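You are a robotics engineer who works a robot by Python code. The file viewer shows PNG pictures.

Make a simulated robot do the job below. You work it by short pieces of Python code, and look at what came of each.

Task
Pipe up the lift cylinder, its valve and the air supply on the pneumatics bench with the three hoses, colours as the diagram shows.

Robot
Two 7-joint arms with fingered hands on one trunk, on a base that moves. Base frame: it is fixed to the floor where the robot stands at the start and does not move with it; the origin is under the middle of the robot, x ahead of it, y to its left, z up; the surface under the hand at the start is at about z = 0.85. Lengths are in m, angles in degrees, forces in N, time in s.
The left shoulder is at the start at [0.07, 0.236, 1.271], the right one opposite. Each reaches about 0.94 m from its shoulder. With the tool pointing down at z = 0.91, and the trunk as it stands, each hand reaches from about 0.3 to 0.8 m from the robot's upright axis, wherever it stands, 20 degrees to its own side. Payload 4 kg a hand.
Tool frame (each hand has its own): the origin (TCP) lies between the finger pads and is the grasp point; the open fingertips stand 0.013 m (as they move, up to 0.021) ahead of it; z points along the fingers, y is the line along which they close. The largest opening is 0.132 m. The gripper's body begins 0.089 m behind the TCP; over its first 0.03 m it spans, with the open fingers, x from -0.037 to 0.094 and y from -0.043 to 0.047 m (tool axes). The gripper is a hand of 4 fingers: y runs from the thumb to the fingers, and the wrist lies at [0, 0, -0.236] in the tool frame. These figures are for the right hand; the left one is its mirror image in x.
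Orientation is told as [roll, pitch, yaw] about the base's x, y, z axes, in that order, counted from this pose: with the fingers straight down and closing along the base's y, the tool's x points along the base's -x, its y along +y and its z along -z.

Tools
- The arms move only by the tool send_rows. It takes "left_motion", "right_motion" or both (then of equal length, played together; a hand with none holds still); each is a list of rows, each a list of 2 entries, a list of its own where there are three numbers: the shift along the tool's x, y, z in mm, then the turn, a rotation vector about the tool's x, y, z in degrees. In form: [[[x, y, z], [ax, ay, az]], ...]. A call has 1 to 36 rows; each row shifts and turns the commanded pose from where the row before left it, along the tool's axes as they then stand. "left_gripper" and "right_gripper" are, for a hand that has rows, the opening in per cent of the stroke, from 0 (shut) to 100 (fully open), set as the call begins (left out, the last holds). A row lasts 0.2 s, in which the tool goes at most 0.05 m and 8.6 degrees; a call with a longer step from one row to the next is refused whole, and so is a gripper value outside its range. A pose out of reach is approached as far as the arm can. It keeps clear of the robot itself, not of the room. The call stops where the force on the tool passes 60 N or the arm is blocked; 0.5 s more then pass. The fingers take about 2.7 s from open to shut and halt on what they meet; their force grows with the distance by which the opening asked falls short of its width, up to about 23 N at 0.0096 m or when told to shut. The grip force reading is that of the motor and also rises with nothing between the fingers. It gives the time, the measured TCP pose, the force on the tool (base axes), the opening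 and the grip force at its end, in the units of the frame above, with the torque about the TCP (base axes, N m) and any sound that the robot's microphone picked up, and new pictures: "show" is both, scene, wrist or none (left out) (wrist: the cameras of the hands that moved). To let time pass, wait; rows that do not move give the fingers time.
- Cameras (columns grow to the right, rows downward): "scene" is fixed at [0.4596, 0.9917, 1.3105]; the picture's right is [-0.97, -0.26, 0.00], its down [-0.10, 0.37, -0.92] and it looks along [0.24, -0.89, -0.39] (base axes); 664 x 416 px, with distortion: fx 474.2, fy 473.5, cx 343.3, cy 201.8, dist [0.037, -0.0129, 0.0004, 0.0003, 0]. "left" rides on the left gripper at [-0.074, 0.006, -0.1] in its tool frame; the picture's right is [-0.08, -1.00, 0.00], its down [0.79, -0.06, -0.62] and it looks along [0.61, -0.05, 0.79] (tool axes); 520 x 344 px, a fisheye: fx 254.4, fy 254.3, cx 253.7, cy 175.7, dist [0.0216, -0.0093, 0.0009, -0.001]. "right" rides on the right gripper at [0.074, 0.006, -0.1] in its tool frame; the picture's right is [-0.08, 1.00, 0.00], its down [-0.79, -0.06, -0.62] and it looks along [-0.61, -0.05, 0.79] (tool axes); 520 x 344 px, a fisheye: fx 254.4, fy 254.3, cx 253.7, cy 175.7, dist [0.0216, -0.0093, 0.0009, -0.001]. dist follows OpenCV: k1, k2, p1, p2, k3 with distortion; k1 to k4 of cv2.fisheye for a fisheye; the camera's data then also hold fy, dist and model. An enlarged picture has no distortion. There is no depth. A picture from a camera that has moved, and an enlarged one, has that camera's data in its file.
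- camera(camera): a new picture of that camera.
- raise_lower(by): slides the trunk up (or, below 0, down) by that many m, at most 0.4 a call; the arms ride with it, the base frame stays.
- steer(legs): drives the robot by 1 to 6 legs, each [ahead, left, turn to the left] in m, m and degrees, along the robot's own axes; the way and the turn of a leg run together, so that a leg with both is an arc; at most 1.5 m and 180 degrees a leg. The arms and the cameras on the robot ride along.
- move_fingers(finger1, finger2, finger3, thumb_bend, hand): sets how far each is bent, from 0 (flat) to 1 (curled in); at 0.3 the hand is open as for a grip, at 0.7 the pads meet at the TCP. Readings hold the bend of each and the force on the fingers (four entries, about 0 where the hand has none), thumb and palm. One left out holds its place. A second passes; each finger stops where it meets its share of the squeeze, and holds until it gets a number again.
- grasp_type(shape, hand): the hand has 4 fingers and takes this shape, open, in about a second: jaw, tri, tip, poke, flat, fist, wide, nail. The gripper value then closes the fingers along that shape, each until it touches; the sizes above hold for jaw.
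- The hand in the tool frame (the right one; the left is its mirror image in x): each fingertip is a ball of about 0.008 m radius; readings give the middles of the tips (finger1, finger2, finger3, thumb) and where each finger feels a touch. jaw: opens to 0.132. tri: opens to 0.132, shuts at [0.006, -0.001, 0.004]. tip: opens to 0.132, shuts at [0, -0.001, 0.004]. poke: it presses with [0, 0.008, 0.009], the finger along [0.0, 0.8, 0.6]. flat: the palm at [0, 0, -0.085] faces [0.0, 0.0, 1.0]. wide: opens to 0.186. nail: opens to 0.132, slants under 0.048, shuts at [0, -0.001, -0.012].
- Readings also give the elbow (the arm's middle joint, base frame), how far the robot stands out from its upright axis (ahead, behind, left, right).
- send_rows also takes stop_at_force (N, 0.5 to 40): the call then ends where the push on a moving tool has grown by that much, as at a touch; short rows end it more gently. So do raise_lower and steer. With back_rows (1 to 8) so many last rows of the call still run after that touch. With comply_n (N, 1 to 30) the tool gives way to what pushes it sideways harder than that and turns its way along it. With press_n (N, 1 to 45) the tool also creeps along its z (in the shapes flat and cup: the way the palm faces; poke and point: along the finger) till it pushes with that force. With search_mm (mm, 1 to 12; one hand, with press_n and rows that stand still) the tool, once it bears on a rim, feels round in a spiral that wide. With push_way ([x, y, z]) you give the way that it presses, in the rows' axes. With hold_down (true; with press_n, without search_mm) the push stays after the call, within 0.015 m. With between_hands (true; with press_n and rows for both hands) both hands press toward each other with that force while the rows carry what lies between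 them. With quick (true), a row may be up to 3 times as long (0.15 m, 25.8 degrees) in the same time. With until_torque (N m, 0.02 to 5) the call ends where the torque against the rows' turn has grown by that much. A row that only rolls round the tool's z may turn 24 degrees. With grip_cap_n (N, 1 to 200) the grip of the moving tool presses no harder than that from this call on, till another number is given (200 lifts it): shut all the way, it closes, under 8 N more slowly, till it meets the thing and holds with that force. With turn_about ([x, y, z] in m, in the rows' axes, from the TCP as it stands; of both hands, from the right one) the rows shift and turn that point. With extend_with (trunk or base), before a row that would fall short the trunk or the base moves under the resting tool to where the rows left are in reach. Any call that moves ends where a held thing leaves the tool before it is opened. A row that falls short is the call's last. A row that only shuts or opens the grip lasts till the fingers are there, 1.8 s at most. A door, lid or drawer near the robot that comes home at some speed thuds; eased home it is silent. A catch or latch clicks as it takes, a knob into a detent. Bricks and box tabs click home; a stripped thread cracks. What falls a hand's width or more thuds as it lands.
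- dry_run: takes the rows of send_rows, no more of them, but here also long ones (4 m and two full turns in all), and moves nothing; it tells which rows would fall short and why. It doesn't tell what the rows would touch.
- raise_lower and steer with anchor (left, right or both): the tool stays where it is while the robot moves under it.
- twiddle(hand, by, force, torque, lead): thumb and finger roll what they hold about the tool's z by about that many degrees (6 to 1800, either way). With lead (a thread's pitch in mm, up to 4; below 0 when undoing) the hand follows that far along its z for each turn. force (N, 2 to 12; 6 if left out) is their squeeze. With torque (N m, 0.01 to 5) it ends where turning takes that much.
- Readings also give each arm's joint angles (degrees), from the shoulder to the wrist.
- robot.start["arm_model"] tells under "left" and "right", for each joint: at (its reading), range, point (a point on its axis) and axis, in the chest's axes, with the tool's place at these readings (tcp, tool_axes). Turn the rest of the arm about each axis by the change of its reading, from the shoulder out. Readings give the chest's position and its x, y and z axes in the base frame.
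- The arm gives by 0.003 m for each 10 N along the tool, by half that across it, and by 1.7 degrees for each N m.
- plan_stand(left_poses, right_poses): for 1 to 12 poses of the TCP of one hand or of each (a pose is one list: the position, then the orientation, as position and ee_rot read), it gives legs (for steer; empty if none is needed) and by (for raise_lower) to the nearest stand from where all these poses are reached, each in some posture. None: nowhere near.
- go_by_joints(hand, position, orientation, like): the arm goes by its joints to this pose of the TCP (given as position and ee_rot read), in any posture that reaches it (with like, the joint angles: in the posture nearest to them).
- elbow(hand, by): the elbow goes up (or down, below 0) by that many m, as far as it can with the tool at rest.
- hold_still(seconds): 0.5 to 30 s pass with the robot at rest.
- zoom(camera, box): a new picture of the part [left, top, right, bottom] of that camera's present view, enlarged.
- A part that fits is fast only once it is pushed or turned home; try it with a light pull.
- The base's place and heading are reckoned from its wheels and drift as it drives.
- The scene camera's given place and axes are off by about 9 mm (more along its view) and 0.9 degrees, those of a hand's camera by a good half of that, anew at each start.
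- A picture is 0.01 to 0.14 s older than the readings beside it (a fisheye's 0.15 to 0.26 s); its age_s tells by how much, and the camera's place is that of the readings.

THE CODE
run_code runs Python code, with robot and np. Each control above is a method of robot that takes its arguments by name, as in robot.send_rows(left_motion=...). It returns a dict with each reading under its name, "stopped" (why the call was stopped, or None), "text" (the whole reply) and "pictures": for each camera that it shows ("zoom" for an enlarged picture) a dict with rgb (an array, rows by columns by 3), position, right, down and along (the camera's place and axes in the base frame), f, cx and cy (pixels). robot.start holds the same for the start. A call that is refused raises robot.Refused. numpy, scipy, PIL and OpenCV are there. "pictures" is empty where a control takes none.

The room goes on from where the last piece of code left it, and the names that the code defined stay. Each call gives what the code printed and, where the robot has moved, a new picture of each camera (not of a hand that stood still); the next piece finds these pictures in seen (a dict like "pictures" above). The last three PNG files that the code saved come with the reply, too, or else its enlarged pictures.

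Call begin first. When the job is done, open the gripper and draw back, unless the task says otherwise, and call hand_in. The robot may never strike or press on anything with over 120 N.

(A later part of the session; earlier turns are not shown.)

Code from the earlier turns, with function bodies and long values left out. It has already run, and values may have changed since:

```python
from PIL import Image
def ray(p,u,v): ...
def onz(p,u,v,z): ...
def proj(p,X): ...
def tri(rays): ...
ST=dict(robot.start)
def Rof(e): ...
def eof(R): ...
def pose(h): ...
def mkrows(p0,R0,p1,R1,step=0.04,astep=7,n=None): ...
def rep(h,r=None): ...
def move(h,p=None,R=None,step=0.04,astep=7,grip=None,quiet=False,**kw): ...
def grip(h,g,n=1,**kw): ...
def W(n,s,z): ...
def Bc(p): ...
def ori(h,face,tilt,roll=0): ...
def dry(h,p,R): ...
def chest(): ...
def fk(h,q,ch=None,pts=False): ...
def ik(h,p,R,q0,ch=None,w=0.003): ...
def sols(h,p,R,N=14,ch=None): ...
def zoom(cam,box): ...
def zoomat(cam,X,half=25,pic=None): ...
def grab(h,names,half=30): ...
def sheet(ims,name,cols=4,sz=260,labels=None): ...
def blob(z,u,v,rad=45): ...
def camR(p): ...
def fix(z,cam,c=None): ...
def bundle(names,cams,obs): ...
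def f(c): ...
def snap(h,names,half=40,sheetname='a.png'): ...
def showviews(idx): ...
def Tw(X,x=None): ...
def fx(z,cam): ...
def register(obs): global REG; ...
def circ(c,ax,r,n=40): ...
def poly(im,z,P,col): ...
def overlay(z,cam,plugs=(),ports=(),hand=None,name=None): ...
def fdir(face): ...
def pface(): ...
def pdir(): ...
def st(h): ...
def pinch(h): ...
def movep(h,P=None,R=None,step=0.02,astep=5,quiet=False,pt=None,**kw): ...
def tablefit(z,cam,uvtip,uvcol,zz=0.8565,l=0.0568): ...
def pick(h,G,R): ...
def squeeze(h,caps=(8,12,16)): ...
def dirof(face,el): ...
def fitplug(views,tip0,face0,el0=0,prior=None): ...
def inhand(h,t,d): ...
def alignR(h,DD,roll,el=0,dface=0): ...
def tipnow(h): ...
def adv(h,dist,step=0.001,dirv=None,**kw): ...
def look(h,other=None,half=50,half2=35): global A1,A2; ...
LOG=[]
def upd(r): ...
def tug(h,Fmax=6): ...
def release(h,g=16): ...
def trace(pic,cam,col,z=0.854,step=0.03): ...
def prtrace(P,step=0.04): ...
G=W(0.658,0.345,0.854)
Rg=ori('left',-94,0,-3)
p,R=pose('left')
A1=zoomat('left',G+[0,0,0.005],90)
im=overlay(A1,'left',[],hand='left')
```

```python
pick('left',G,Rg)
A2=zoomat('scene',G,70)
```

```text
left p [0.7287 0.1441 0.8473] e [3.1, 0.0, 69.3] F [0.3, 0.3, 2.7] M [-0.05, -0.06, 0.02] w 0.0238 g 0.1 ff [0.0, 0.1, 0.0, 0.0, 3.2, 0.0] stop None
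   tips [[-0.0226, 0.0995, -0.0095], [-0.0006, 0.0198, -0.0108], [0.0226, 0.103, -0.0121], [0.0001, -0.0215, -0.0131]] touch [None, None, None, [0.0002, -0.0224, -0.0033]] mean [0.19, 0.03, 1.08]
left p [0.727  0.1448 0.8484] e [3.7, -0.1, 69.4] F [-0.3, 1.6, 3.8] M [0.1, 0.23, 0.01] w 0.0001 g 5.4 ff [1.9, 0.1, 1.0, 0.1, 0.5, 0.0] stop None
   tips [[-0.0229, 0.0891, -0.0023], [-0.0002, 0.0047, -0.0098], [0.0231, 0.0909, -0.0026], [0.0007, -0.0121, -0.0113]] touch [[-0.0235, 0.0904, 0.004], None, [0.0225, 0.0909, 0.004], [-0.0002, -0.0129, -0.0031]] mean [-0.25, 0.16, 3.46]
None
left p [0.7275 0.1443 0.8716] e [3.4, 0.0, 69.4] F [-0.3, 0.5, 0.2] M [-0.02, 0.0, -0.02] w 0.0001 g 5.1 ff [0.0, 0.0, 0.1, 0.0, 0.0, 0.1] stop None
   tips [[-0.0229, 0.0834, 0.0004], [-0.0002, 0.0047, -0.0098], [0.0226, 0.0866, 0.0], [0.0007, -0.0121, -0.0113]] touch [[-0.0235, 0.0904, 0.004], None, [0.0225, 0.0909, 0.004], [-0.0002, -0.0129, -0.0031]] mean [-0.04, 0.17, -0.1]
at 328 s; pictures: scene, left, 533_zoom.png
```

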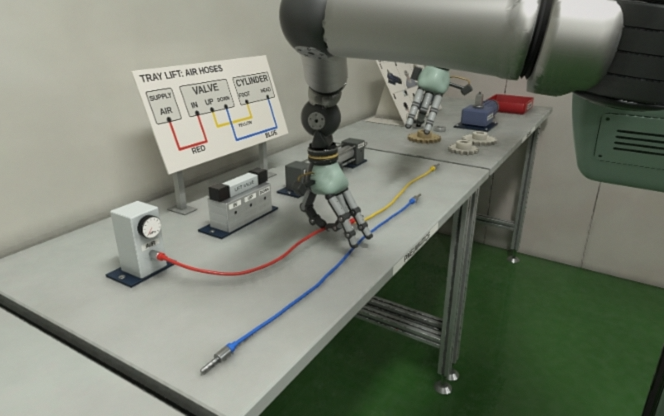

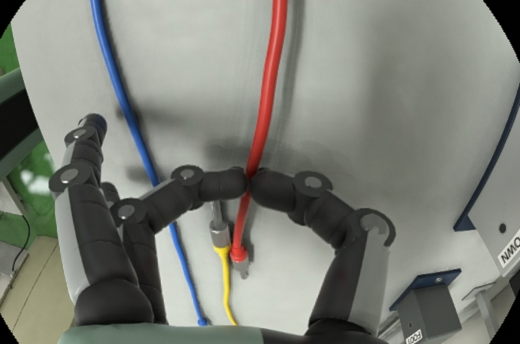

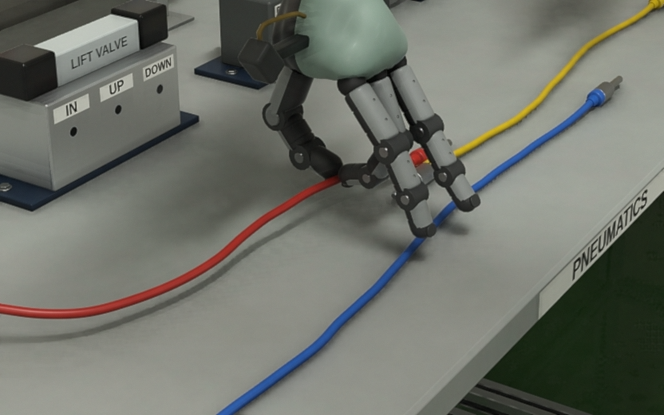

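```python
P=pinch('left')
movep('left',P+W(0.065,0,0),step=0.006,stop_at_force=4)
P=pinch('left');P[2]=0.866
movep('left',P,step=0.003,stop_at_force=3)
grip('left',18,n=8)
movep('left',P+[0,0,0.02],step=0.005)
movep('left',W(0.72,0.27,0.93),ori('left',-90,10));upd(robot.hold_still(seconds=0.7))
A1=zoomat('left',W(0.72,0.25,0.857),60);A2=zoomat('scene',W(0.72,0.25,0.857),40)
```

```text
left p [0.7896 0.1261 0.8734] e [3.4, 0.0, 69.4] F [-0.1, 0.1, 0.0] M [-0.05, -0.01, 0.01] w 0.0001 g 5.2 ff [0.1, 0.0, 0.0, 0.0, 0.0, 0.1] stop None
   pinch [0.7234 0.345  0.8843]
left p [0.789  0.1252 0.8544] e [3.4, 0.0, 69.5] F [-0.1, 0.6, 0.4] M [0.02, 0.05, 0.02] w 0.0001 g 5.4 ff [0.5, 0.0, 0.0, 0.0, 0.1, 0.1] stop None
   pinch [0.7231 0.344  0.8653]
left p [0.7907 0.127  0.8749] e [3.3, 0.0, 69.5] F [0.5, -0.1, 0.1] M [0.04, -0.02, 0.01] w 0.0234 g 0.0 ff [0.0, 0.0, 0.0, 0.0, 0.0, 0.0] stop None
   pinch [0.7242 0.3462 0.8858]
left p [0.7634 0.0526 0.9172] e [-0.1, 10.0, 73.6] F [0.3, 0.1, -0.7] M [0.01, 0.01, 0.03] w 0.0234 g 0.0 ff [0.1, 0.1, 0.1, 0.0, 0.0, 0.0] stop None
   pinch [0.7185 0.2692 0.928 ]
at 339 s; pictures: scene, left, 542_zoom.png, 544_zoom.png
```

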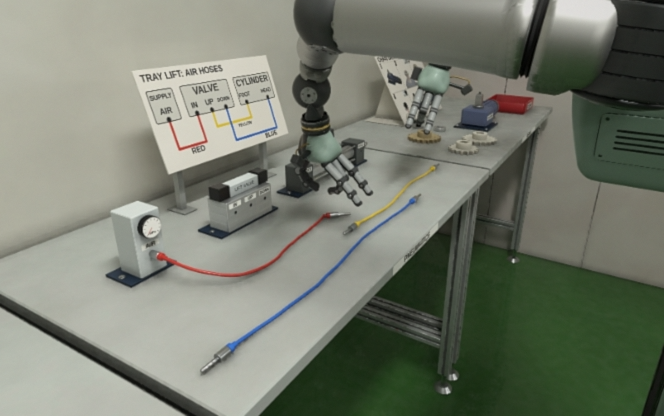

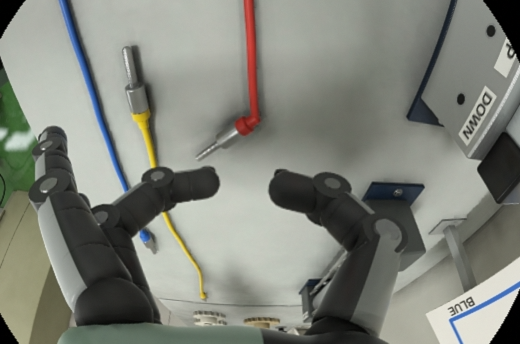

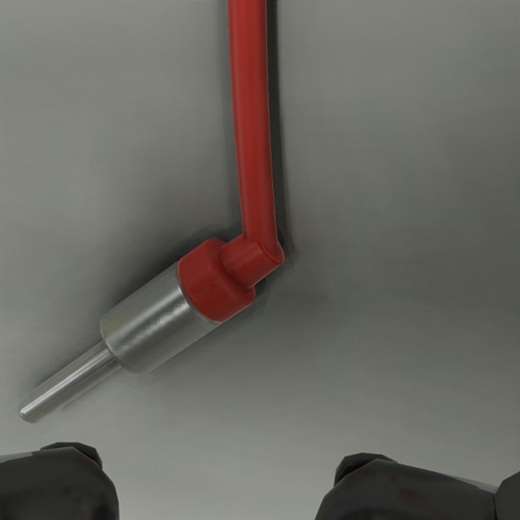

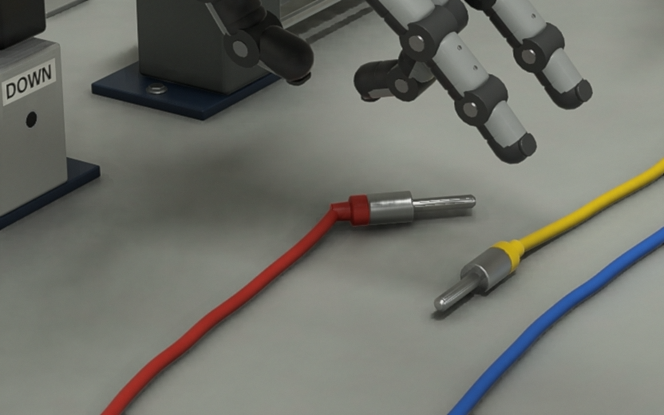

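```python
tip,d,face=tablefit(A1,'left',(22,418),(232,272))
a=fx(A1,'left');print(Bc(onz(a,262,250,0.8555)),Bc(onz(a,247,10,0.854)))
Pr=trace(seen['left'],'left','red');prtrace(Pr,0.02)
nn=np.median(Pr[np.abs(Pr[:,1]-0.325)<0.006,0])
G=W(nn,0.325,0.854);Rg=ori('left',-90,0,-3)
movep('left',G+[0,0,0.04],Rg);movep('left',G+[0,0,0.022],Rg,step=0.01,stop_at_force=4);upd(robot.hold_still(seconds=0.5))
p,R=pose('left');print([Bc(p+R@t) for t in np.array(ST['left_fingertips'])])
```

```text
tip [0.6795 0.2167 0.8565] len 0.05745718459348624 face -135.4706089189422
[0.7254 0.2615 0.8555] [0.7197 0.3023 0.854 ]
(0.718,0.24) (0.721,0.26) (0.722,0.28) (0.719,0.30) (0.717,0.32) (0.715,0.34)
left p [0.7807 0.1096 0.8827] e [2.9, 0.3, 73.4] F [-0.7, 0.7, -0.3] M [0.02, 0.0, -0.01] w 0.0234 g 0.0 ff [0.0, 0.0, 0.0, 0.1, 0.0, 0.0] stop None
   pinch [0.7195 0.3269 0.8936]
left p [0.7762 0.1089 0.8659] e [3.2, -0.2, 73.2] F [-0.7, -0.3, -0.4] M [0.0, -0.04, -0.03] w 0.0234 g 0.0 ff [0.0, 0.0, 0.0, 0.1, 0.0, 0.0] stop None
   pinch [0.7154 0.3248 0.8768]
[array([0.6123, 0.3474, 0.8835]), array([0.6939, 0.3243, 0.8783]), array([0.6108, 0.3022, 0.8846]), array([0.7354, 0.3244, 0.8771])]
at 341 s; pictures: scene, left
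```

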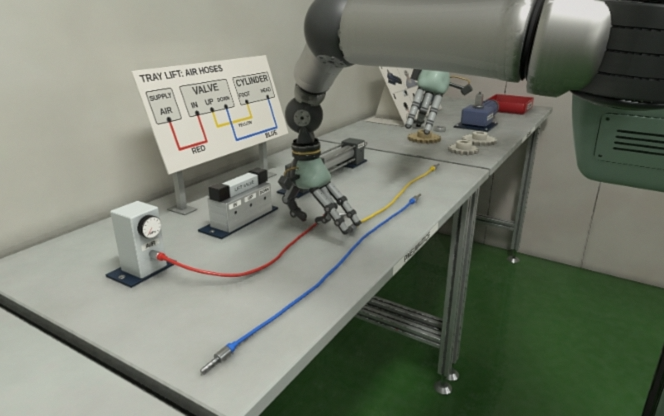

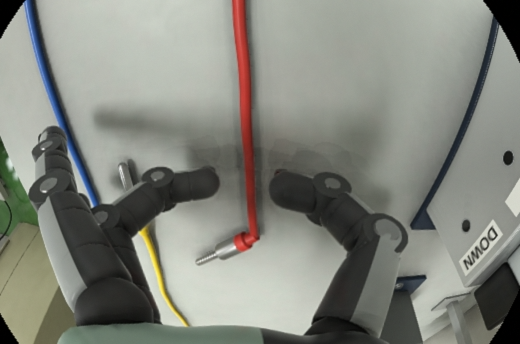

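```python
Pr=trace(seen['left'],'left','red');prtrace(Pr,0.02)
nn=np.median(Pr[np.abs(Pr[:,1]-0.355)<0.006,0])
G=W(nn,0.355,0.854);Rg=ori('left',-88,0,-3)
movep('left',G+[0,0,0.022],Rg,step=0.01,stop_at_force=4)
pick('left',G,Rg)
P=pinch('left');P[2]=0.875
movep('left',P+W(0.015,0.055,0),step=0.005,stop_at_force=4)
```

```text
(0.717,0.24) (0.721,0.26) (0.722,0.28) (0.719,0.30) (0.718,0.32) (0.715,0.34) (0.713,0.36) (0.711,0.38) (0.708,0.40)
left p [0.7827 0.137  0.867 ] e [2.9, -0.2, 75.8] F [-0.5, -0.4, -0.7] M [-0.01, -0.01, -0.04] w 0.0234 g 0.0 ff [0.0, 0.1, 0.1, 0.2, 0.0, 0.0] stop None
   pinch [0.7136 0.3537 0.8779]
left p [0.7826 0.1373 0.8477] e [2.4, 0.0, 75.8] F [-0.2, 0.1, 2.4] M [-0.03, -0.04, -0.01] w 0.0238 g 0.0 ff [0.0, 0.0, 0.1, 0.0, 2.8, 0.1] stop None
   tips [[-0.0225, 0.102, -0.0117], [0.0002, 0.0201, -0.0112], [0.0227, 0.1033, -0.0129], [0.0001, -0.0218, -0.0128]] touch [None, None, None, [-0.0006, -0.0226, -0.0027]] mean [0.42, 0.12, 1.63]
left p [0.7812 0.1389 0.8491] e [3.3, -0.1, 75.9] F [-3.1, 1.1, 3.4] M [0.12, 0.38, 0.04] w 0.0001 g 4.8 ff [2.2, 0.0, 2.2, 0.0, 0.0, 0.1] stop None
   tips [[-0.0227, 0.0887, -0.0015], [0.0005, 0.0065, -0.0097], [0.0222, 0.0878, -0.0028], [-0.0003, -0.012, -0.0118]] touch [[-0.0235, 0.088, 0.0038], None, [0.0225, 0.0875, 0.0034], None] mean [-0.77, 0.22, 3.82]
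None
left p [0.7832 0.1372 0.8717] e [2.9, 0.0, 75.7] F [-0.2, -0.3, 0.3] M [-0.02, 0.0, -0.04] w 0.0001 g 5.1 ff [0.1, 0.0, 0.0, 0.0, 0.0, 0.1] stop None
   tips [[-0.0238, 0.0833, 0.0012], [0.0005, 0.0065, -0.0097], [0.0233, 0.083, 0.002], [-0.0003, -0.012, -0.0118]] touch [[-0.0235, 0.088, 0.0038], None, [0.0225, 0.0875, 0.0034], None] mean [-0.12, 0.15, -0.19]
left p [0.8131 0.187  0.8653] e [2.9, 0.1, 75.7] F [0.4, 0.2, 0.5] M [0.04, 0.03, 0.0] w 0.0001 g 4.3 ff [0.0, 0.1, 0.1, 0.1, 0.0, 0.0] stop None
   pinch [0.7286 0.4103 0.8762]
at 355 s; pictures: scene, left
```

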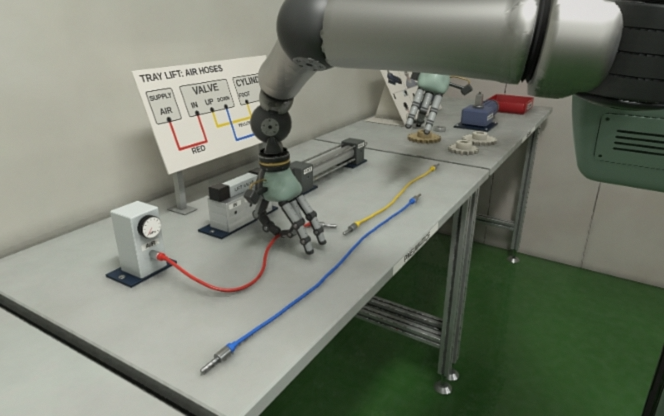

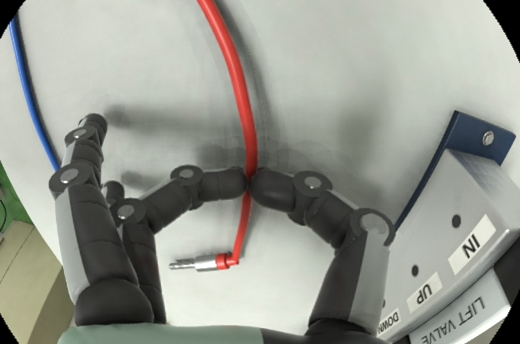

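```python
P=pinch('left');P[2]=0.866
movep('left',P,step=0.003,stop_at_force=3)
grip('left',18,n=8)
movep('left',P+[0,0,0.025],step=0.005)
movep('left',W(0.71,0.33,0.93),ori('left',-90,0));upd(robot.hold_still(seconds=0.7))
A1=zoomat('left',W(0.71,0.30,0.857),60);A2=zoomat('scene',W(0.71,0.30,0.857),40)
```

```text
left p [0.8137 0.1865 0.8544] e [2.9, 0.1, 75.7] F [0.3, 0.1, 1.0] M [0.01, 0.06, 0.04] w 0.0001 g 4.5 ff [0.5, 0.0, 0.3, 0.0, 0.0, 0.0] stop None
   pinch [0.7293 0.41   0.8653]
left p [0.813  0.1871 0.882 ] e [2.9, 0.1, 75.7] F [-1.2, 0.8, -0.5] M [0.03, 0.02, 0.02] w 0.0232 g 0.0 ff [0.0, 0.0, 0.0, 0.1, 0.0, 0.0] stop None
   pinch [0.7284 0.4104 0.8929]
left p [0.7722 0.1164 0.9176] e [0.0, 0.2, 73.5] F [-0.3, 0.0, 0.4] M [0.0, 0.04, 0.01] w 0.0232 g 0.0 ff [0.0, 0.0, 0.0, 0.0, 0.1, 0.0] stop None
   pinch [0.7088 0.331  0.9286]
at 363 s; pictures: scene, left, 564_zoom.png, 566_zoom.png
```

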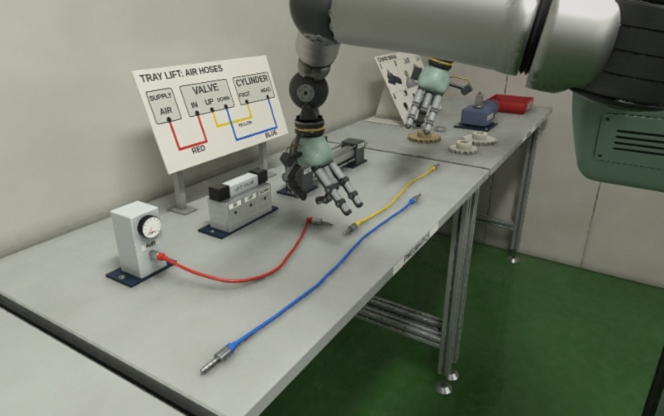

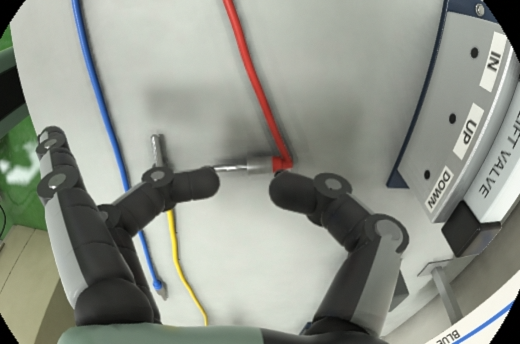

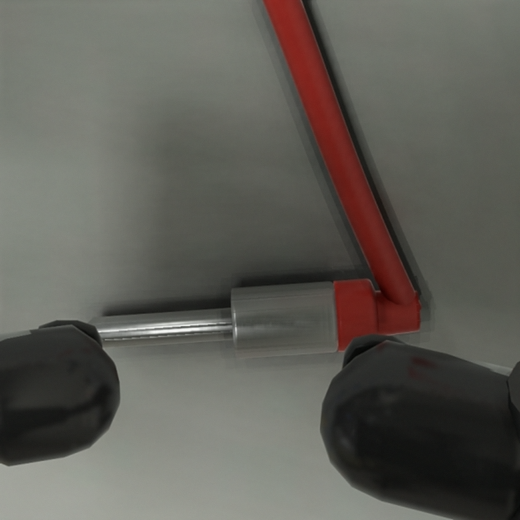

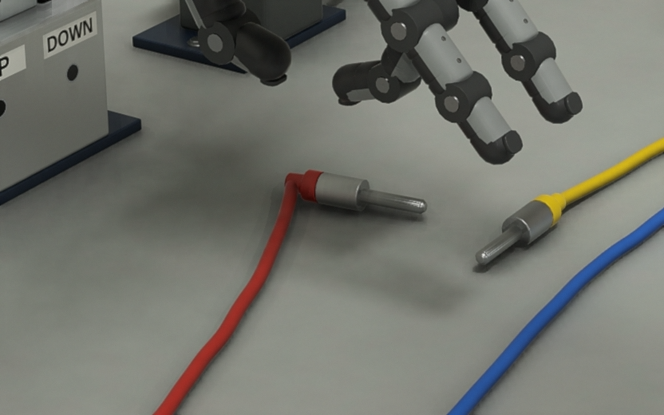

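```python
tip,d,face=tablefit(A1,'left',(90,331),(378,314))
Bp=tip-0.0655*d;print('boot',Bc(Bp))
Rp=ori('left',0,25,10)
F1=np.array([-0.0228,0.1035,-0.0115])
print([Bc(Rp@(np.array(t)-F1)) for t in ST['left_fingertips']])
def arc(a,z=0.8635,r=0.05): 
    q=Bp+r*fdir(a);q[2]=z;return q
movep('left',W(0.69,0.42,0.94),Rp)
movep('left',arc(152,0.89),Rp,pt=F1,stop_at_force=4);upd(robot.hold_still(seconds=0.5))
p,R=pose('left');print([Bc(p+R@t) for t in np.array(ST['left_fingertips'])],ST['left_joint angles'])
A2=zoomat('scene',W(0.70,0.33,0.87),50)
```

```text
tip [0.6834 0.2881 0.8565] len 0.05670704956419672 face -171.045123243935
boot [0.7481 0.2983 0.8565]
[array([0.    , 0.0007, 0.    ]), array([0.0211, 0.0811, 0.0237]), array([ 0.0414, -0.0031,  0.0202]), array([0.0198, 0.1213, 0.0324])]
left p [0.7861 0.2039 0.9309] e [-10.9, 24.8, 159.2] F [0.1, -0.5, -0.4] M [0.01, -0.02, 0.02] w 0.0229 g 0.1 ff [0.1, 0.0, 0.0, 0.1, 0.1, 0.1] stop None
   pinch [0.6911 0.4185 0.941 ]
left p [0.8198 0.2    0.9076] e [-11.2, 24.6, 158.6] F [-0.5, 0.6, 0.7] M [-0.03, 0.0, -0.02] w 0.0229 g 0.0 ff [0.1, 0.0, 0.0, 0.0, 0.0, 0.0] stop None
   pinch [0.7246 0.4243 0.9177]
[array([0.7037, 0.3232, 0.8905]), array([0.7249, 0.4035, 0.9145]), array([0.7451, 0.3193, 0.9107]), array([0.7238, 0.4437, 0.9233])] [100.2, 23.8, -117.7, 97.4, -67.2, -20.6, 70.9]
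at 369 s; pictures: scene, left, 572_zoom.png
```

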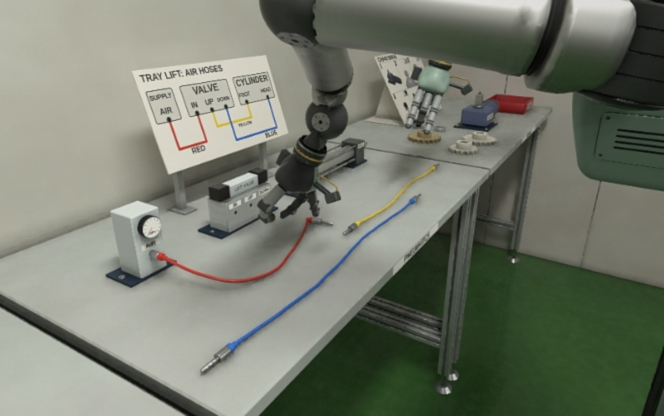

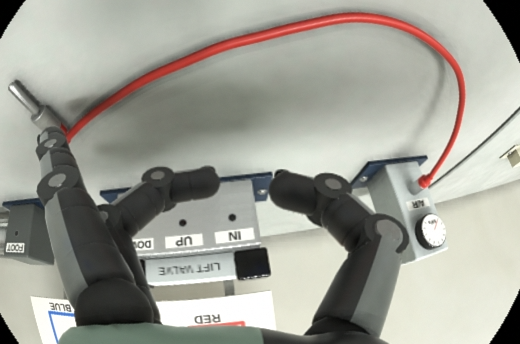

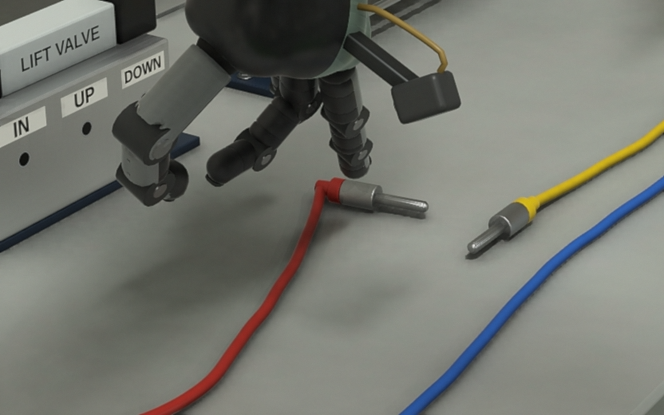

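```python
movep('left',arc(155,0.866),Rp,pt=F1,step=0.004,stop_at_force=2,quiet=True)
r=movep('left',arc(155,0.856),Rp,pt=F1,step=0.001,stop_at_force=1.5);p,R=pose('left');zc=(p+R@F1)[2];print(zc,ST['left_finger forces'])
zs=zc+0.002
for a_ in range(165,216,10): movep('left',arc(a_,zs),Rp,pt=F1,step=0.003,stop_at_force=3,quiet=True)
rep('left')
A2=zoomat('scene',W(0.72,0.28,0.86),40)
```

```text
left p [0.8176 0.1955 0.8719] e [-11.1, 24.5, 159.1] F [-1.0, 0.4, 0.5] M [-0.03, 0.04, -0.04] w 0.0229 g 0.0 ff [1.0, 0.1, 0.1, 0.1, 0.1, 0.0] stop None
   pinch [0.7238 0.4194 0.882 ]
0.8545818750433452 [1.0, 0.1, 0.1, 0.1, 0.1, 0.0]
left p [0.8055 0.1545 0.8729] e [-11.1, 24.7, 158.9] F [-0.3, -0.6, 0.4] M [0.01, 0.01, -0.03] w 0.024 g 0.0 ff [0.1, 0.0, 0.0, 0.1, 0.0, 0.1] stop stopped in row 6 (left hand): the force on the tool changed by as much as was asked; the commanded pose now lies on the row's line, as far along as the tool got
at 381 s; pictures: scene, left, 583_zoom.png
```

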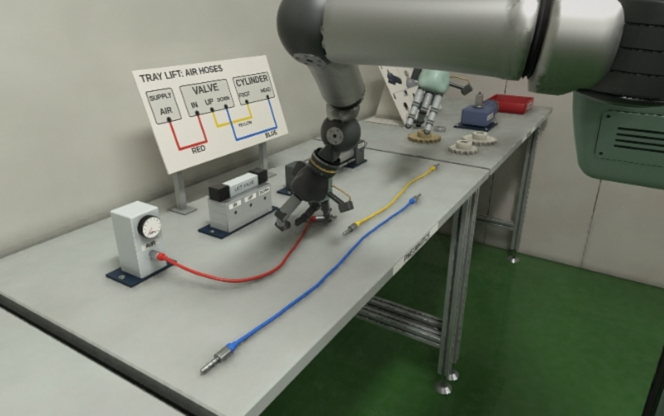

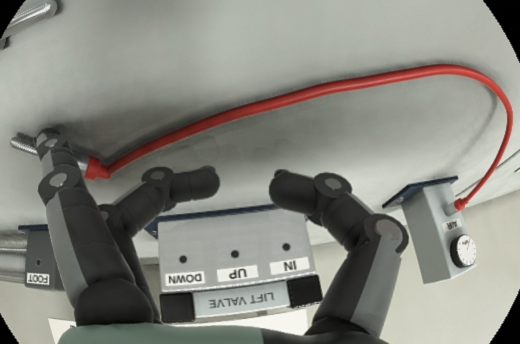

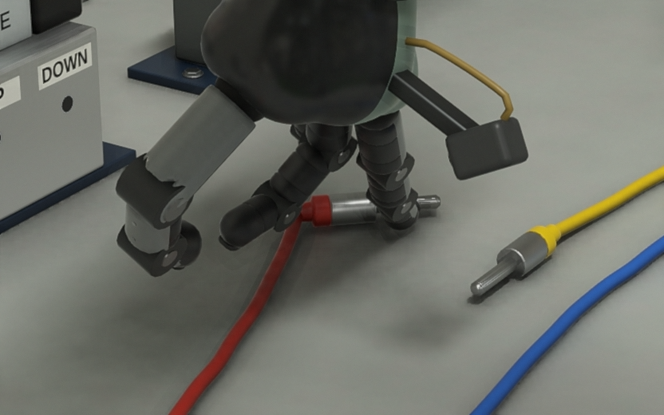

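```python
print(LOG[-1][LOG[-1].find('left_finger forces'):][:330])
zs+=0.0015
for a_ in range(215,266,10):
    r=movep('left',arc(a_,zs),Rp,pt=F1,step=0.003,stop_at_force=4,quiet=True);print(a_,r['stopped'],ST['left_finger forces'])
p,R=pose('left');q=p+R@F1
movep('left',q+W(-0.008,0,0.0),Rp,pt=F1,step=0.003,quiet=True)
movep('left',q+W(-0.015,0,0.04),Rp,pt=F1,step=0.006,quiet=True)
movep('left',W(0.735,0.27,0.925),ori('left',-85,15));upd(robot.hold_still(seconds=0.7))
A1=zoomat('left',W(0.745,0.26,0.857),60);A2=zoomat('scene',W(0.745,0.26,0.857),40)
```

```text
left_finger forces: [0.1, 0.0, 0.0, 0.1, 0.0, 0.1]
left_fingertips: [[-0.0227, 0.1066, -0.0144], [0.0002, 0.0195, -0.011], [0.0234, 0.103, -0.0125], [-0.0003, -0.0216, -0.013]]
left_joint angles: [95.0, 16.0, -117.4, 90.7, -66.6, -22.4, 73.3]
left_elbow: [0.6596, 0.3968, 1.2829]
right_position: [0.5966, -0.2308, 1.0219]
right_ee
215 None [2.2, 0.0, 0.1, 0.1, 0.0, 0.1]
225 None [0.2, 0.1, 0.0, 0.1, 0.1, 0.1]
235 None [0.1, 0.0, 0.0, 0.0, 0.0, 0.1]
245 None [0.1, 0.0, 0.0, 0.1, 0.0, 0.0]
255 None [0.0, 0.1, 0.0, 0.1, 0.0, 0.0]
265 None [1.1, 0.0, 0.0, 0.0, 0.1, 0.0]
left p [0.779  0.0479 0.9156] e [-0.3, 15.3, 78.4] F [0.4, -0.5, -1.3] M [0.03, 0.01, -0.02] w 0.024 g 0.1 ff [0.1, 0.0, 0.1, 0.0, 0.1, 0.0] stop None
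   pinch [0.7345 0.2702 0.9262]
at 396 s; pictures: scene, left, 596_zoom.png, 598_zoom.png
```

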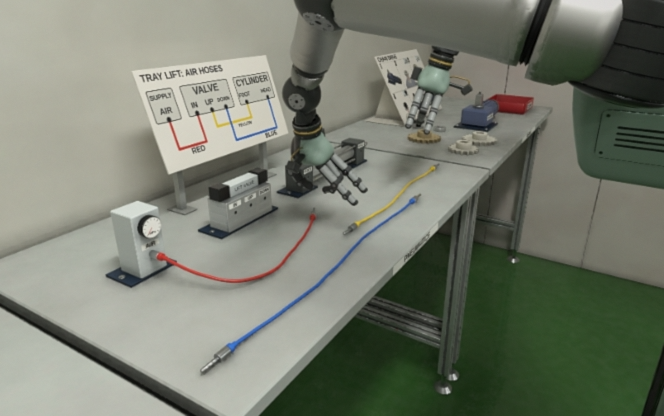

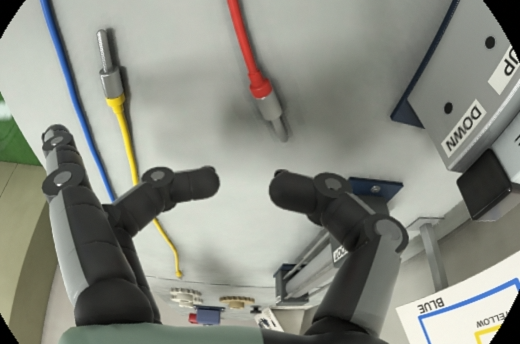

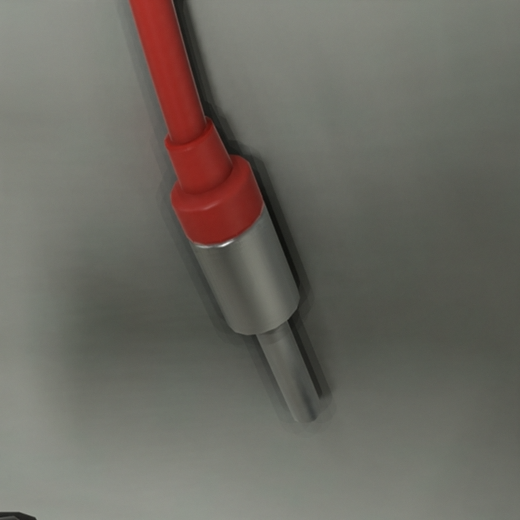

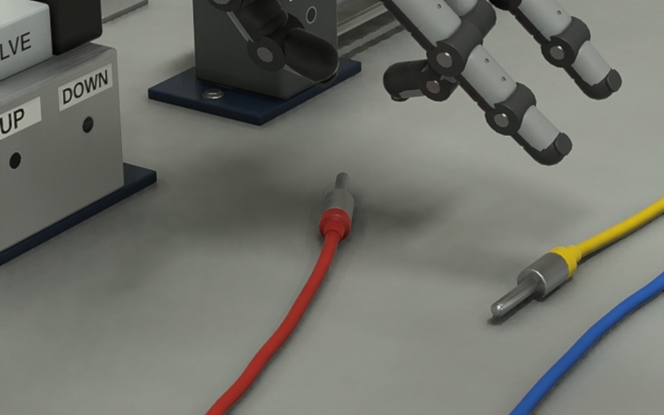

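```python
tip,d,face=tablefit(A1,'left',(307,417),(211,187))
print([ (Bc(X),e) for X,e in [tri([ray(fx(A1,'left'),307,417),ray(fx(A2,'scene'),343,176)])]])
def hover(h,tip,d,face,l,tilt=0,roll=0,dz=0.022,half=70):
    global G,Rg,A1
    G=tip-l*d;Rg=ori(h,face,tilt,roll)
    movep(h,G+[0,0,0.05],Rg,quiet=True);movep(h,G+[0,0,dz],Rg,step=0.01,stop_at_force=4);upd(robot.hold_still(seconds=0.5))
    p,R=pose(h);print('target',Bc(G),[Bc(p+R@t) for t in np.array(ST[h+'_fingertips'])],ST[h+'_joint angles'])
    A1=zoomat(h,G+[0,0,0.005]+0.008*d,half)
    Image.fromarray(np.hstack([A1['rgb'],overlay(A1,h,[(tip,d)],hand=h)])).save('a.png')
hover('left',tip,d,face,0.050,0,-1)
```

```text
tip [0.7683 0.238  0.8565] len 0.05473165553410606 face -58.98472777829147
[(array([0.7676, 0.2383, 0.8577]), [0.0007459573881319568, 0.0007459573881317976])]
left p [0.79   0.0591 0.8662] e [0.8, 0.0, 104.3] F [-0.4, 0.6, 0.6] M [0.02, -0.03, 0.01] w 0.024 g 0.1 ff [0.0, 0.1, 0.1, 0.0, 0.1, 0.1] stop None
   pinch [0.7421 0.2819 0.8772]
target [0.7425 0.2809 0.8565] [array([0.6425, 0.2489, 0.8781]), array([0.7242, 0.2711, 0.8779]), array([0.6644, 0.2084, 0.8803]), array([0.7593, 0.2926, 0.8795])] [95.3, -4.0, -126.4, 53.5, -61.7, 26.0, 3.8]
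at 400 s; pictures: scene, left, a.png
```

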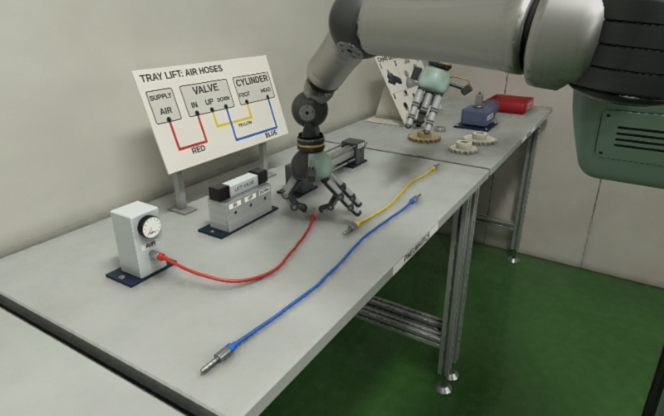

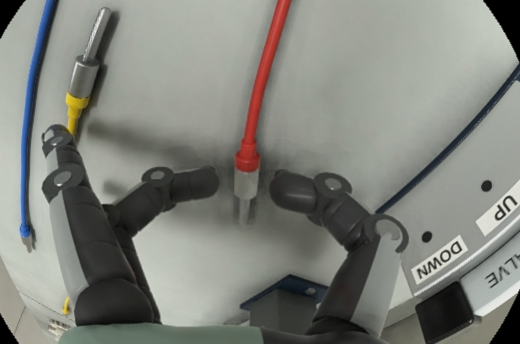

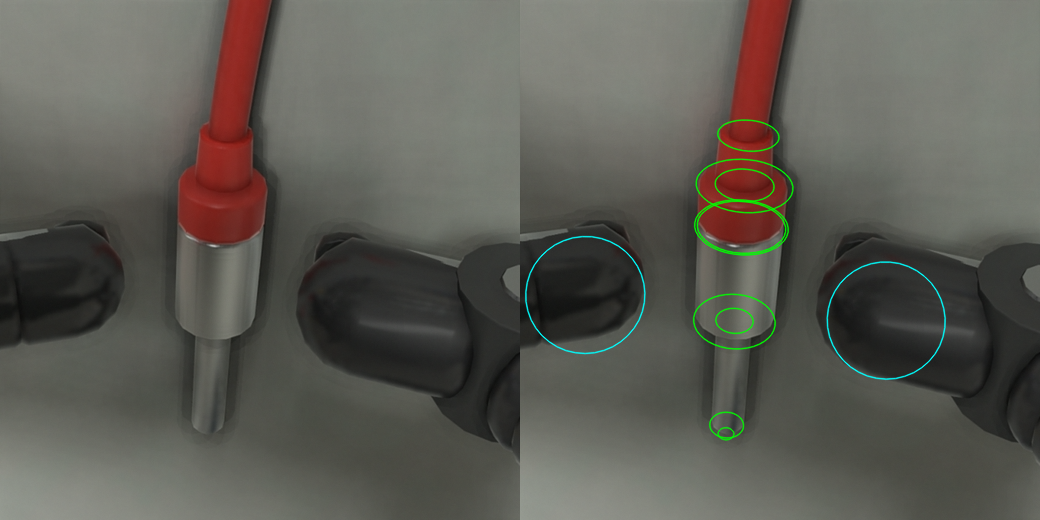

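```python
G=G+0.001*fdir(face+90)
Rg=ori('left',-41,0,-1)
movep('left',G+[0,0,0.022],Rg,step=0.01,stop_at_force=4)
pick('left',G,Rg)
A1=zoomat('left',pinch('left'),70);A2=zoomat('scene',pinch('left'),40)
```

```text
left p [0.7909 0.0581 0.8686] e [1.0, -0.3, 122.7] F [-0.3, 0.9, -0.3] M [0.02, -0.03, -0.01] w 0.024 g 0.2 ff [0.0, 0.0, 0.0, 0.1, 0.0, 0.0] stop None
   pinch [0.743  0.2816 0.8796]
left p [0.7907 0.0564 0.847 ] e [1.2, 0.1, 122.7] F [1.1, -0.4, 4.1] M [0.0, -0.05, 0.02] w 0.024 g 0.1 ff [0.0, 0.8, 0.0, 0.0, 3.1, 0.0] stop None
   tips [[-0.0226, 0.101, -0.0104], [0.0002, 0.0195, -0.011], [0.0234, 0.103, -0.0125], [0.0, -0.0208, -0.0127]] touch [None, [-0.0013, 0.0153, -0.003], None, [-0.001, -0.0214, -0.0038]] mean [0.29, 0.15, 0.97]
left p [0.7888 0.0546 0.8471] e [2.2, 0.1, 122.6] F [-3.1, -2.2, 4.4] M [-0.24, 0.38, -0.04] w 0.0106 g 4.8 ff [2.5, 3.8, 2.5, 0.0, 3.4, 0.0] stop None
   tips [[-0.0232, 0.0925, -0.0047], [-0.0001, 0.0119, -0.0106], [0.0233, 0.0919, -0.0047], [0.0001, -0.0156, -0.0135]] touch [[-0.0226, 0.0926, 0.002], [0.0009, 0.006, -0.0107], [0.0229, 0.0915, 0.002], [-0.0024, -0.0093, -0.0114]] mean [-0.92, -0.63, 3.66]
None
left p [0.7906 0.0563 0.8703] e [1.2, 0.4, 122.7] F [0.9, -0.3, 0.1] M [0.01, 0.0, 0.01] w 0.0105 g 4.8 ff [0.0, 3.7, 0.1, 0.0, 3.4, 0.0] stop None
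   tips [[-0.0233, 0.0819, 0.0021], [-0.0001, 0.0119, -0.0106], [0.0231, 0.0822, 0.0023], [0.0001, -0.0156, -0.0135]] touch [None, [0.0012, 0.0056, -0.0104], None, [-0.0016, -0.0086, -0.0113]] mean [0.12, 0.28, -0.28]
at 409 s; pictures: scene, left, 613_zoom.png, 615_zoom.png
```

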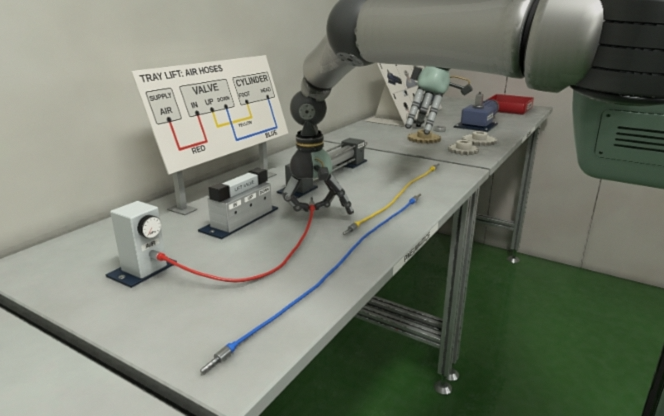

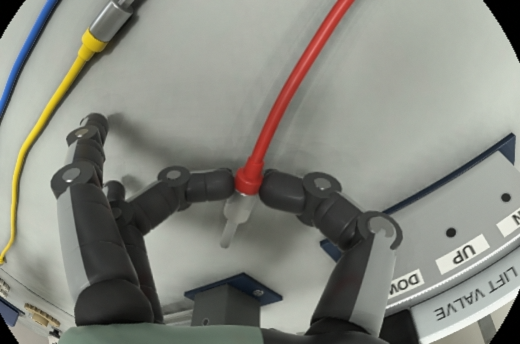

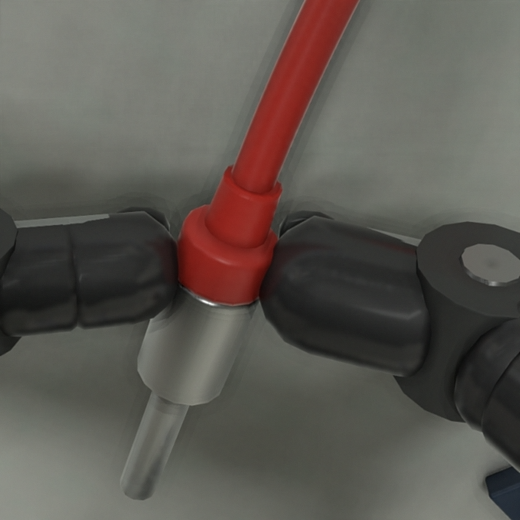

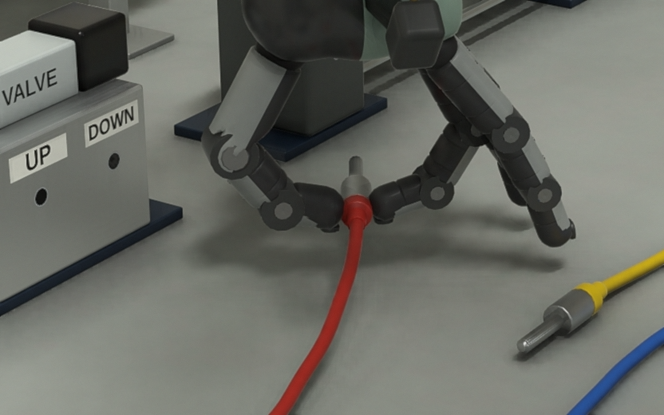

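```python
movep('left',W(0.762,0.325,0.88),ori('left',-16,0,-1),step=0.005,astep=3,stop_at_force=4)
P=pinch('left');P[2]=0.858
movep('left',P,step=0.002,stop_at_force=3);st('left')
r=grip('left',16,n=7)
P=pinch('left');P[2]=0.861
movep('left',P,step=0.002,stop_at_force=2);upd(robot.hold_still(seconds=1));st('left')
A1=zoomat('left',pinch('left'),80);A2=zoomat('scene',pinch('left'),40)
```

```text
left p [0.8219 0.0942 0.8692] e [0.7, -0.3, 147.3] F [0.0, 0.5, -0.8] M [-0.04, -0.01, -0.05] w 0.0097 g 5.1 ff [0.1, 3.6, 0.0, 0.0, 3.4, 0.1] stop None
   pinch [0.7618 0.3253 0.8802]
left p [0.8219 0.094  0.8574] e [1.0, -0.3, 147.4] F [-0.5, 0.4, 0.3] M [-0.06, 0.04, -0.02] w 0.0099 g 5.3 ff [0.6, 3.9, 0.5, 0.0, 3.7, 0.0] stop stopped in row 11 (left hand): the force on the tool changed by as much as was asked; the commanded pose now lies on the row's line, as far along as the tool got
   pinch [0.7619 0.3252 0.8684]
left p [0.8219 0.094  0.8574] e [1.0, -0.3, 147.4] F [-0.5, 0.4, 0.3] M [-0.06, 0.04, -0.02] w 0.0099 g 5.3 ff [0.6, 3.9, 0.5, 0.0, 3.7, 0.0] stop stopped in row 11 (left hand): the force on the tool changed by as much as was asked; the commanded pose now lies on the row's line, as far along as the tool got
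   tips [[-0.0238, 0.0829, 0.0014], [-0.0005, 0.0117, -0.0103], [0.023, 0.0827, 0.0014], [0.0001, -0.0156, -0.0135]] touch [[-0.0226, 0.0825, 0.0083], [0.0013, 0.006, -0.0107], [0.0229, 0.0831, 0.0098], [-0.0002, -0.0074, -0.0116]] mean [0.12, 0.28, -0.28]
left p [0.8219 0.0926 0.8585] e [1.0, -0.2, 147.2] F [0.6, -0.6, 2.1] M [-0.08, 0.06, 0.01] w 0.0203 g 0.1 ff [0.5, 0.0, 1.0, 0.0, 0.0, 0.1] stop stopped in row 2 (left hand): the force on the tool changed by as much as was asked; the commanded pose now lies on the row's line, as far along as the tool got
   pinch [0.7623 0.3238 0.8695]
left p [0.822  0.0928 0.8587] e [1.0, -0.2, 147.4] F [0.8, 0.4, 1.7] M [-0.12, 0.08, -0.02] w 0.0203 g 0.0 ff [1.2, 0.1, 0.7, 0.0, 0.0, 0.0] stop None
   tips [[-0.0229, 0.0827, 0.0022], [-0.0002, 0.0169, -0.0109], [0.023, 0.0827, 0.0014], [-0.0001, -0.0207, -0.0128]] touch [[-0.0235, 0.083, 0.0094], None, [0.0232, 0.0836, 0.0077], None] mean [0.03, 0.19, 2.02]
at 419 s; pictures: scene, left, 623_zoom.png, 625_zoom.png
```

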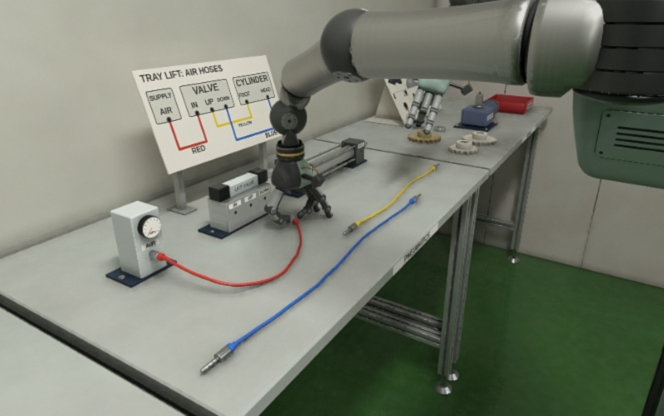

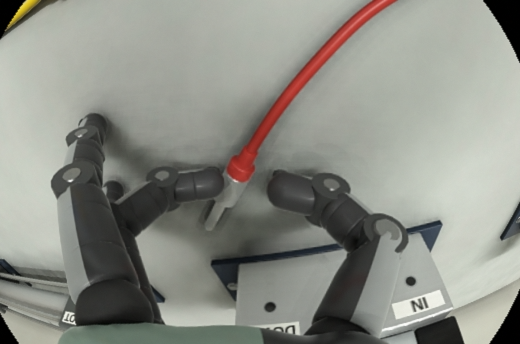

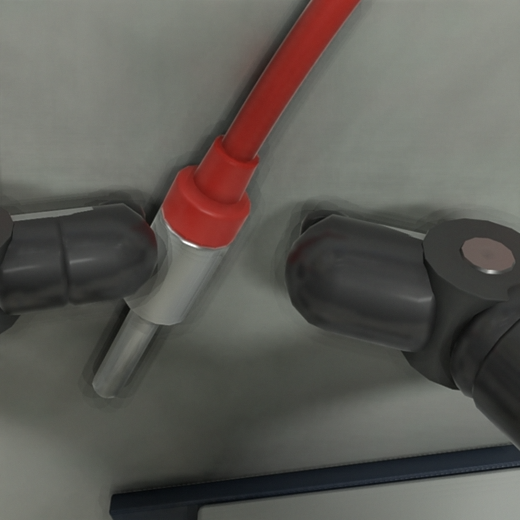

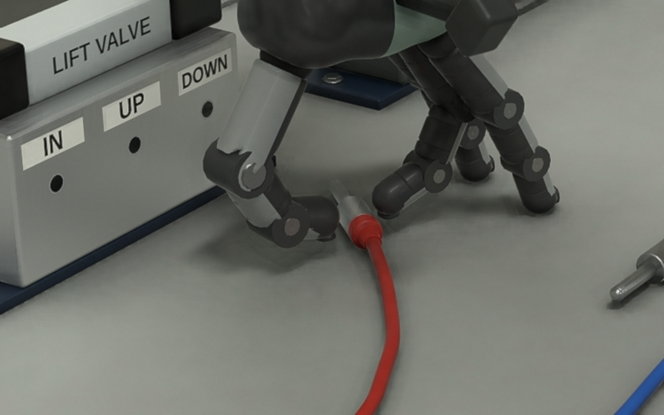

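```python
movep('left',pinch('left')+[0,0,0.025],step=0.004);grip('left',19,n=6);upd(robot.hold_still(seconds=1.5));st('left')
A1=zoomat('left',W(0.77,0.31,0.857),70);A2=zoomat('scene',W(0.77,0.31,0.857),40)
```

```text
left p [0.8227 0.0928 0.8819] e [0.7, -0.2, 147.3] F [-0.3, 0.3, -0.5] M [-0.02, 0.01, 0.01] w 0.021 g 0.0 ff [0.0, 0.0, 0.0, 0.0, 0.0, 0.0] stop None
   pinch [0.763  0.3242 0.8929]
left p [0.8225 0.0928 0.8814] e [0.7, -0.2, 147.3] F [-0.4, 1.3, -0.2] M [0.0, -0.01, -0.01] w 0.0237 g 0.0 ff [0.0, 0.1, 0.0, 0.1, 0.0, 0.0] stop None
   tips [[-0.0222, 0.1012, -0.0116], [0.0006, 0.02, -0.0104], [0.0224, 0.1019, -0.0118], [0.0, -0.0221, -0.0124]] touch [[-0.0235, 0.083, 0.0094], None, [0.0232, 0.0836, 0.0077], None] mean [-0.27, -0.24, -0.05]
at 424 s; pictures: scene, left, 631_zoom.png, 633_zoom.png
```

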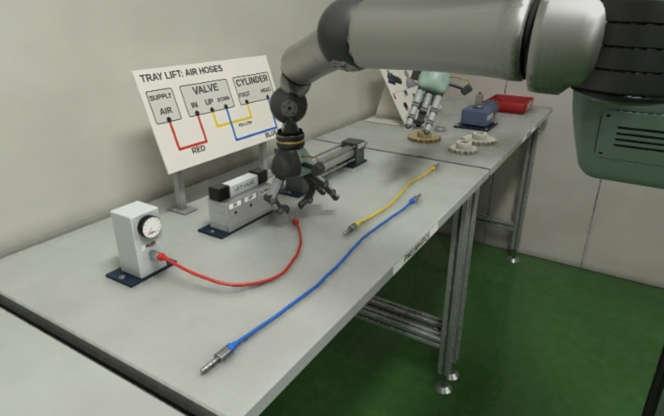

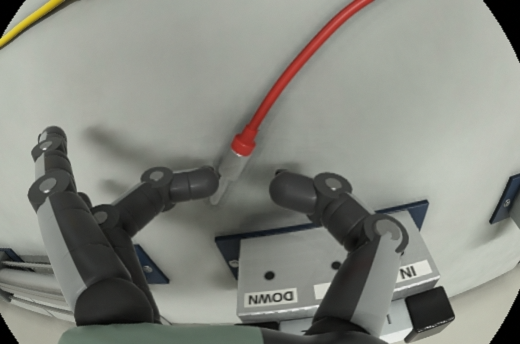

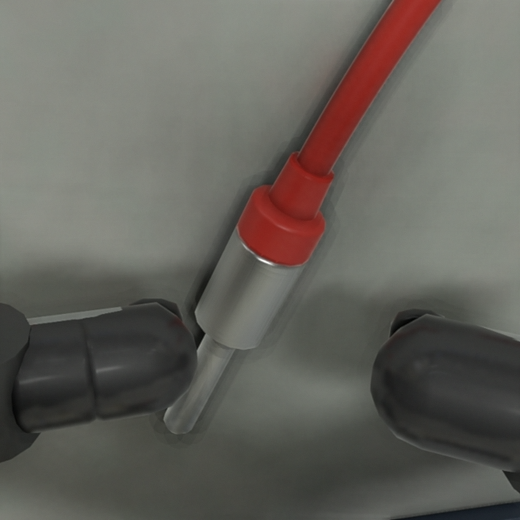

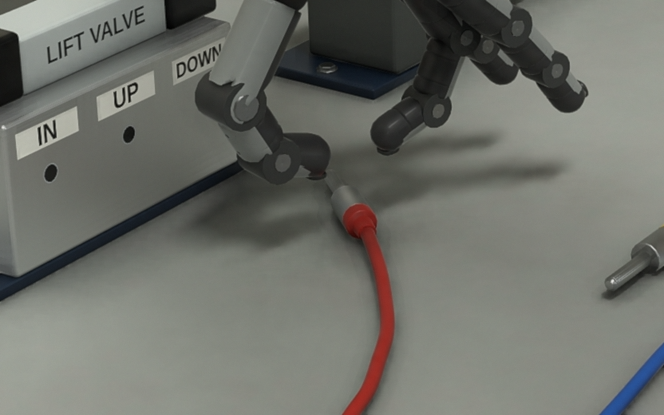

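```python
tip,d,face=tablefit(A1,'left',(177,428),(288,213))
hover('left',tip,d,face-11,0.050,8,-2)
```

```text
tip [0.8012 0.2894 0.8565] len 0.055666815571633145 face -37.02058048809056
left p [0.8187 0.088  0.8677] e [2.2, 8.3, 115.8] F [-0.1, 0.5, -1.5] M [0.0, -0.02, -0.02] w 0.0237 g 0.0 ff [0.0, 0.1, 0.0, 0.0, 0.0, 0.0] stop None
   pinch [0.7604 0.3194 0.8785]
target [0.7612 0.3195 0.8565] [array([0.6692, 0.2672, 0.8801]), array([0.7448, 0.3044, 0.8791]), array([0.6983, 0.234 , 0.8869]), array([0.7756, 0.3332, 0.8793])] [92.9, 9.4, -116.6, 61.7, -58.9, 15.4, 9.5]
at 428 s; pictures: scene, left, a.png
```

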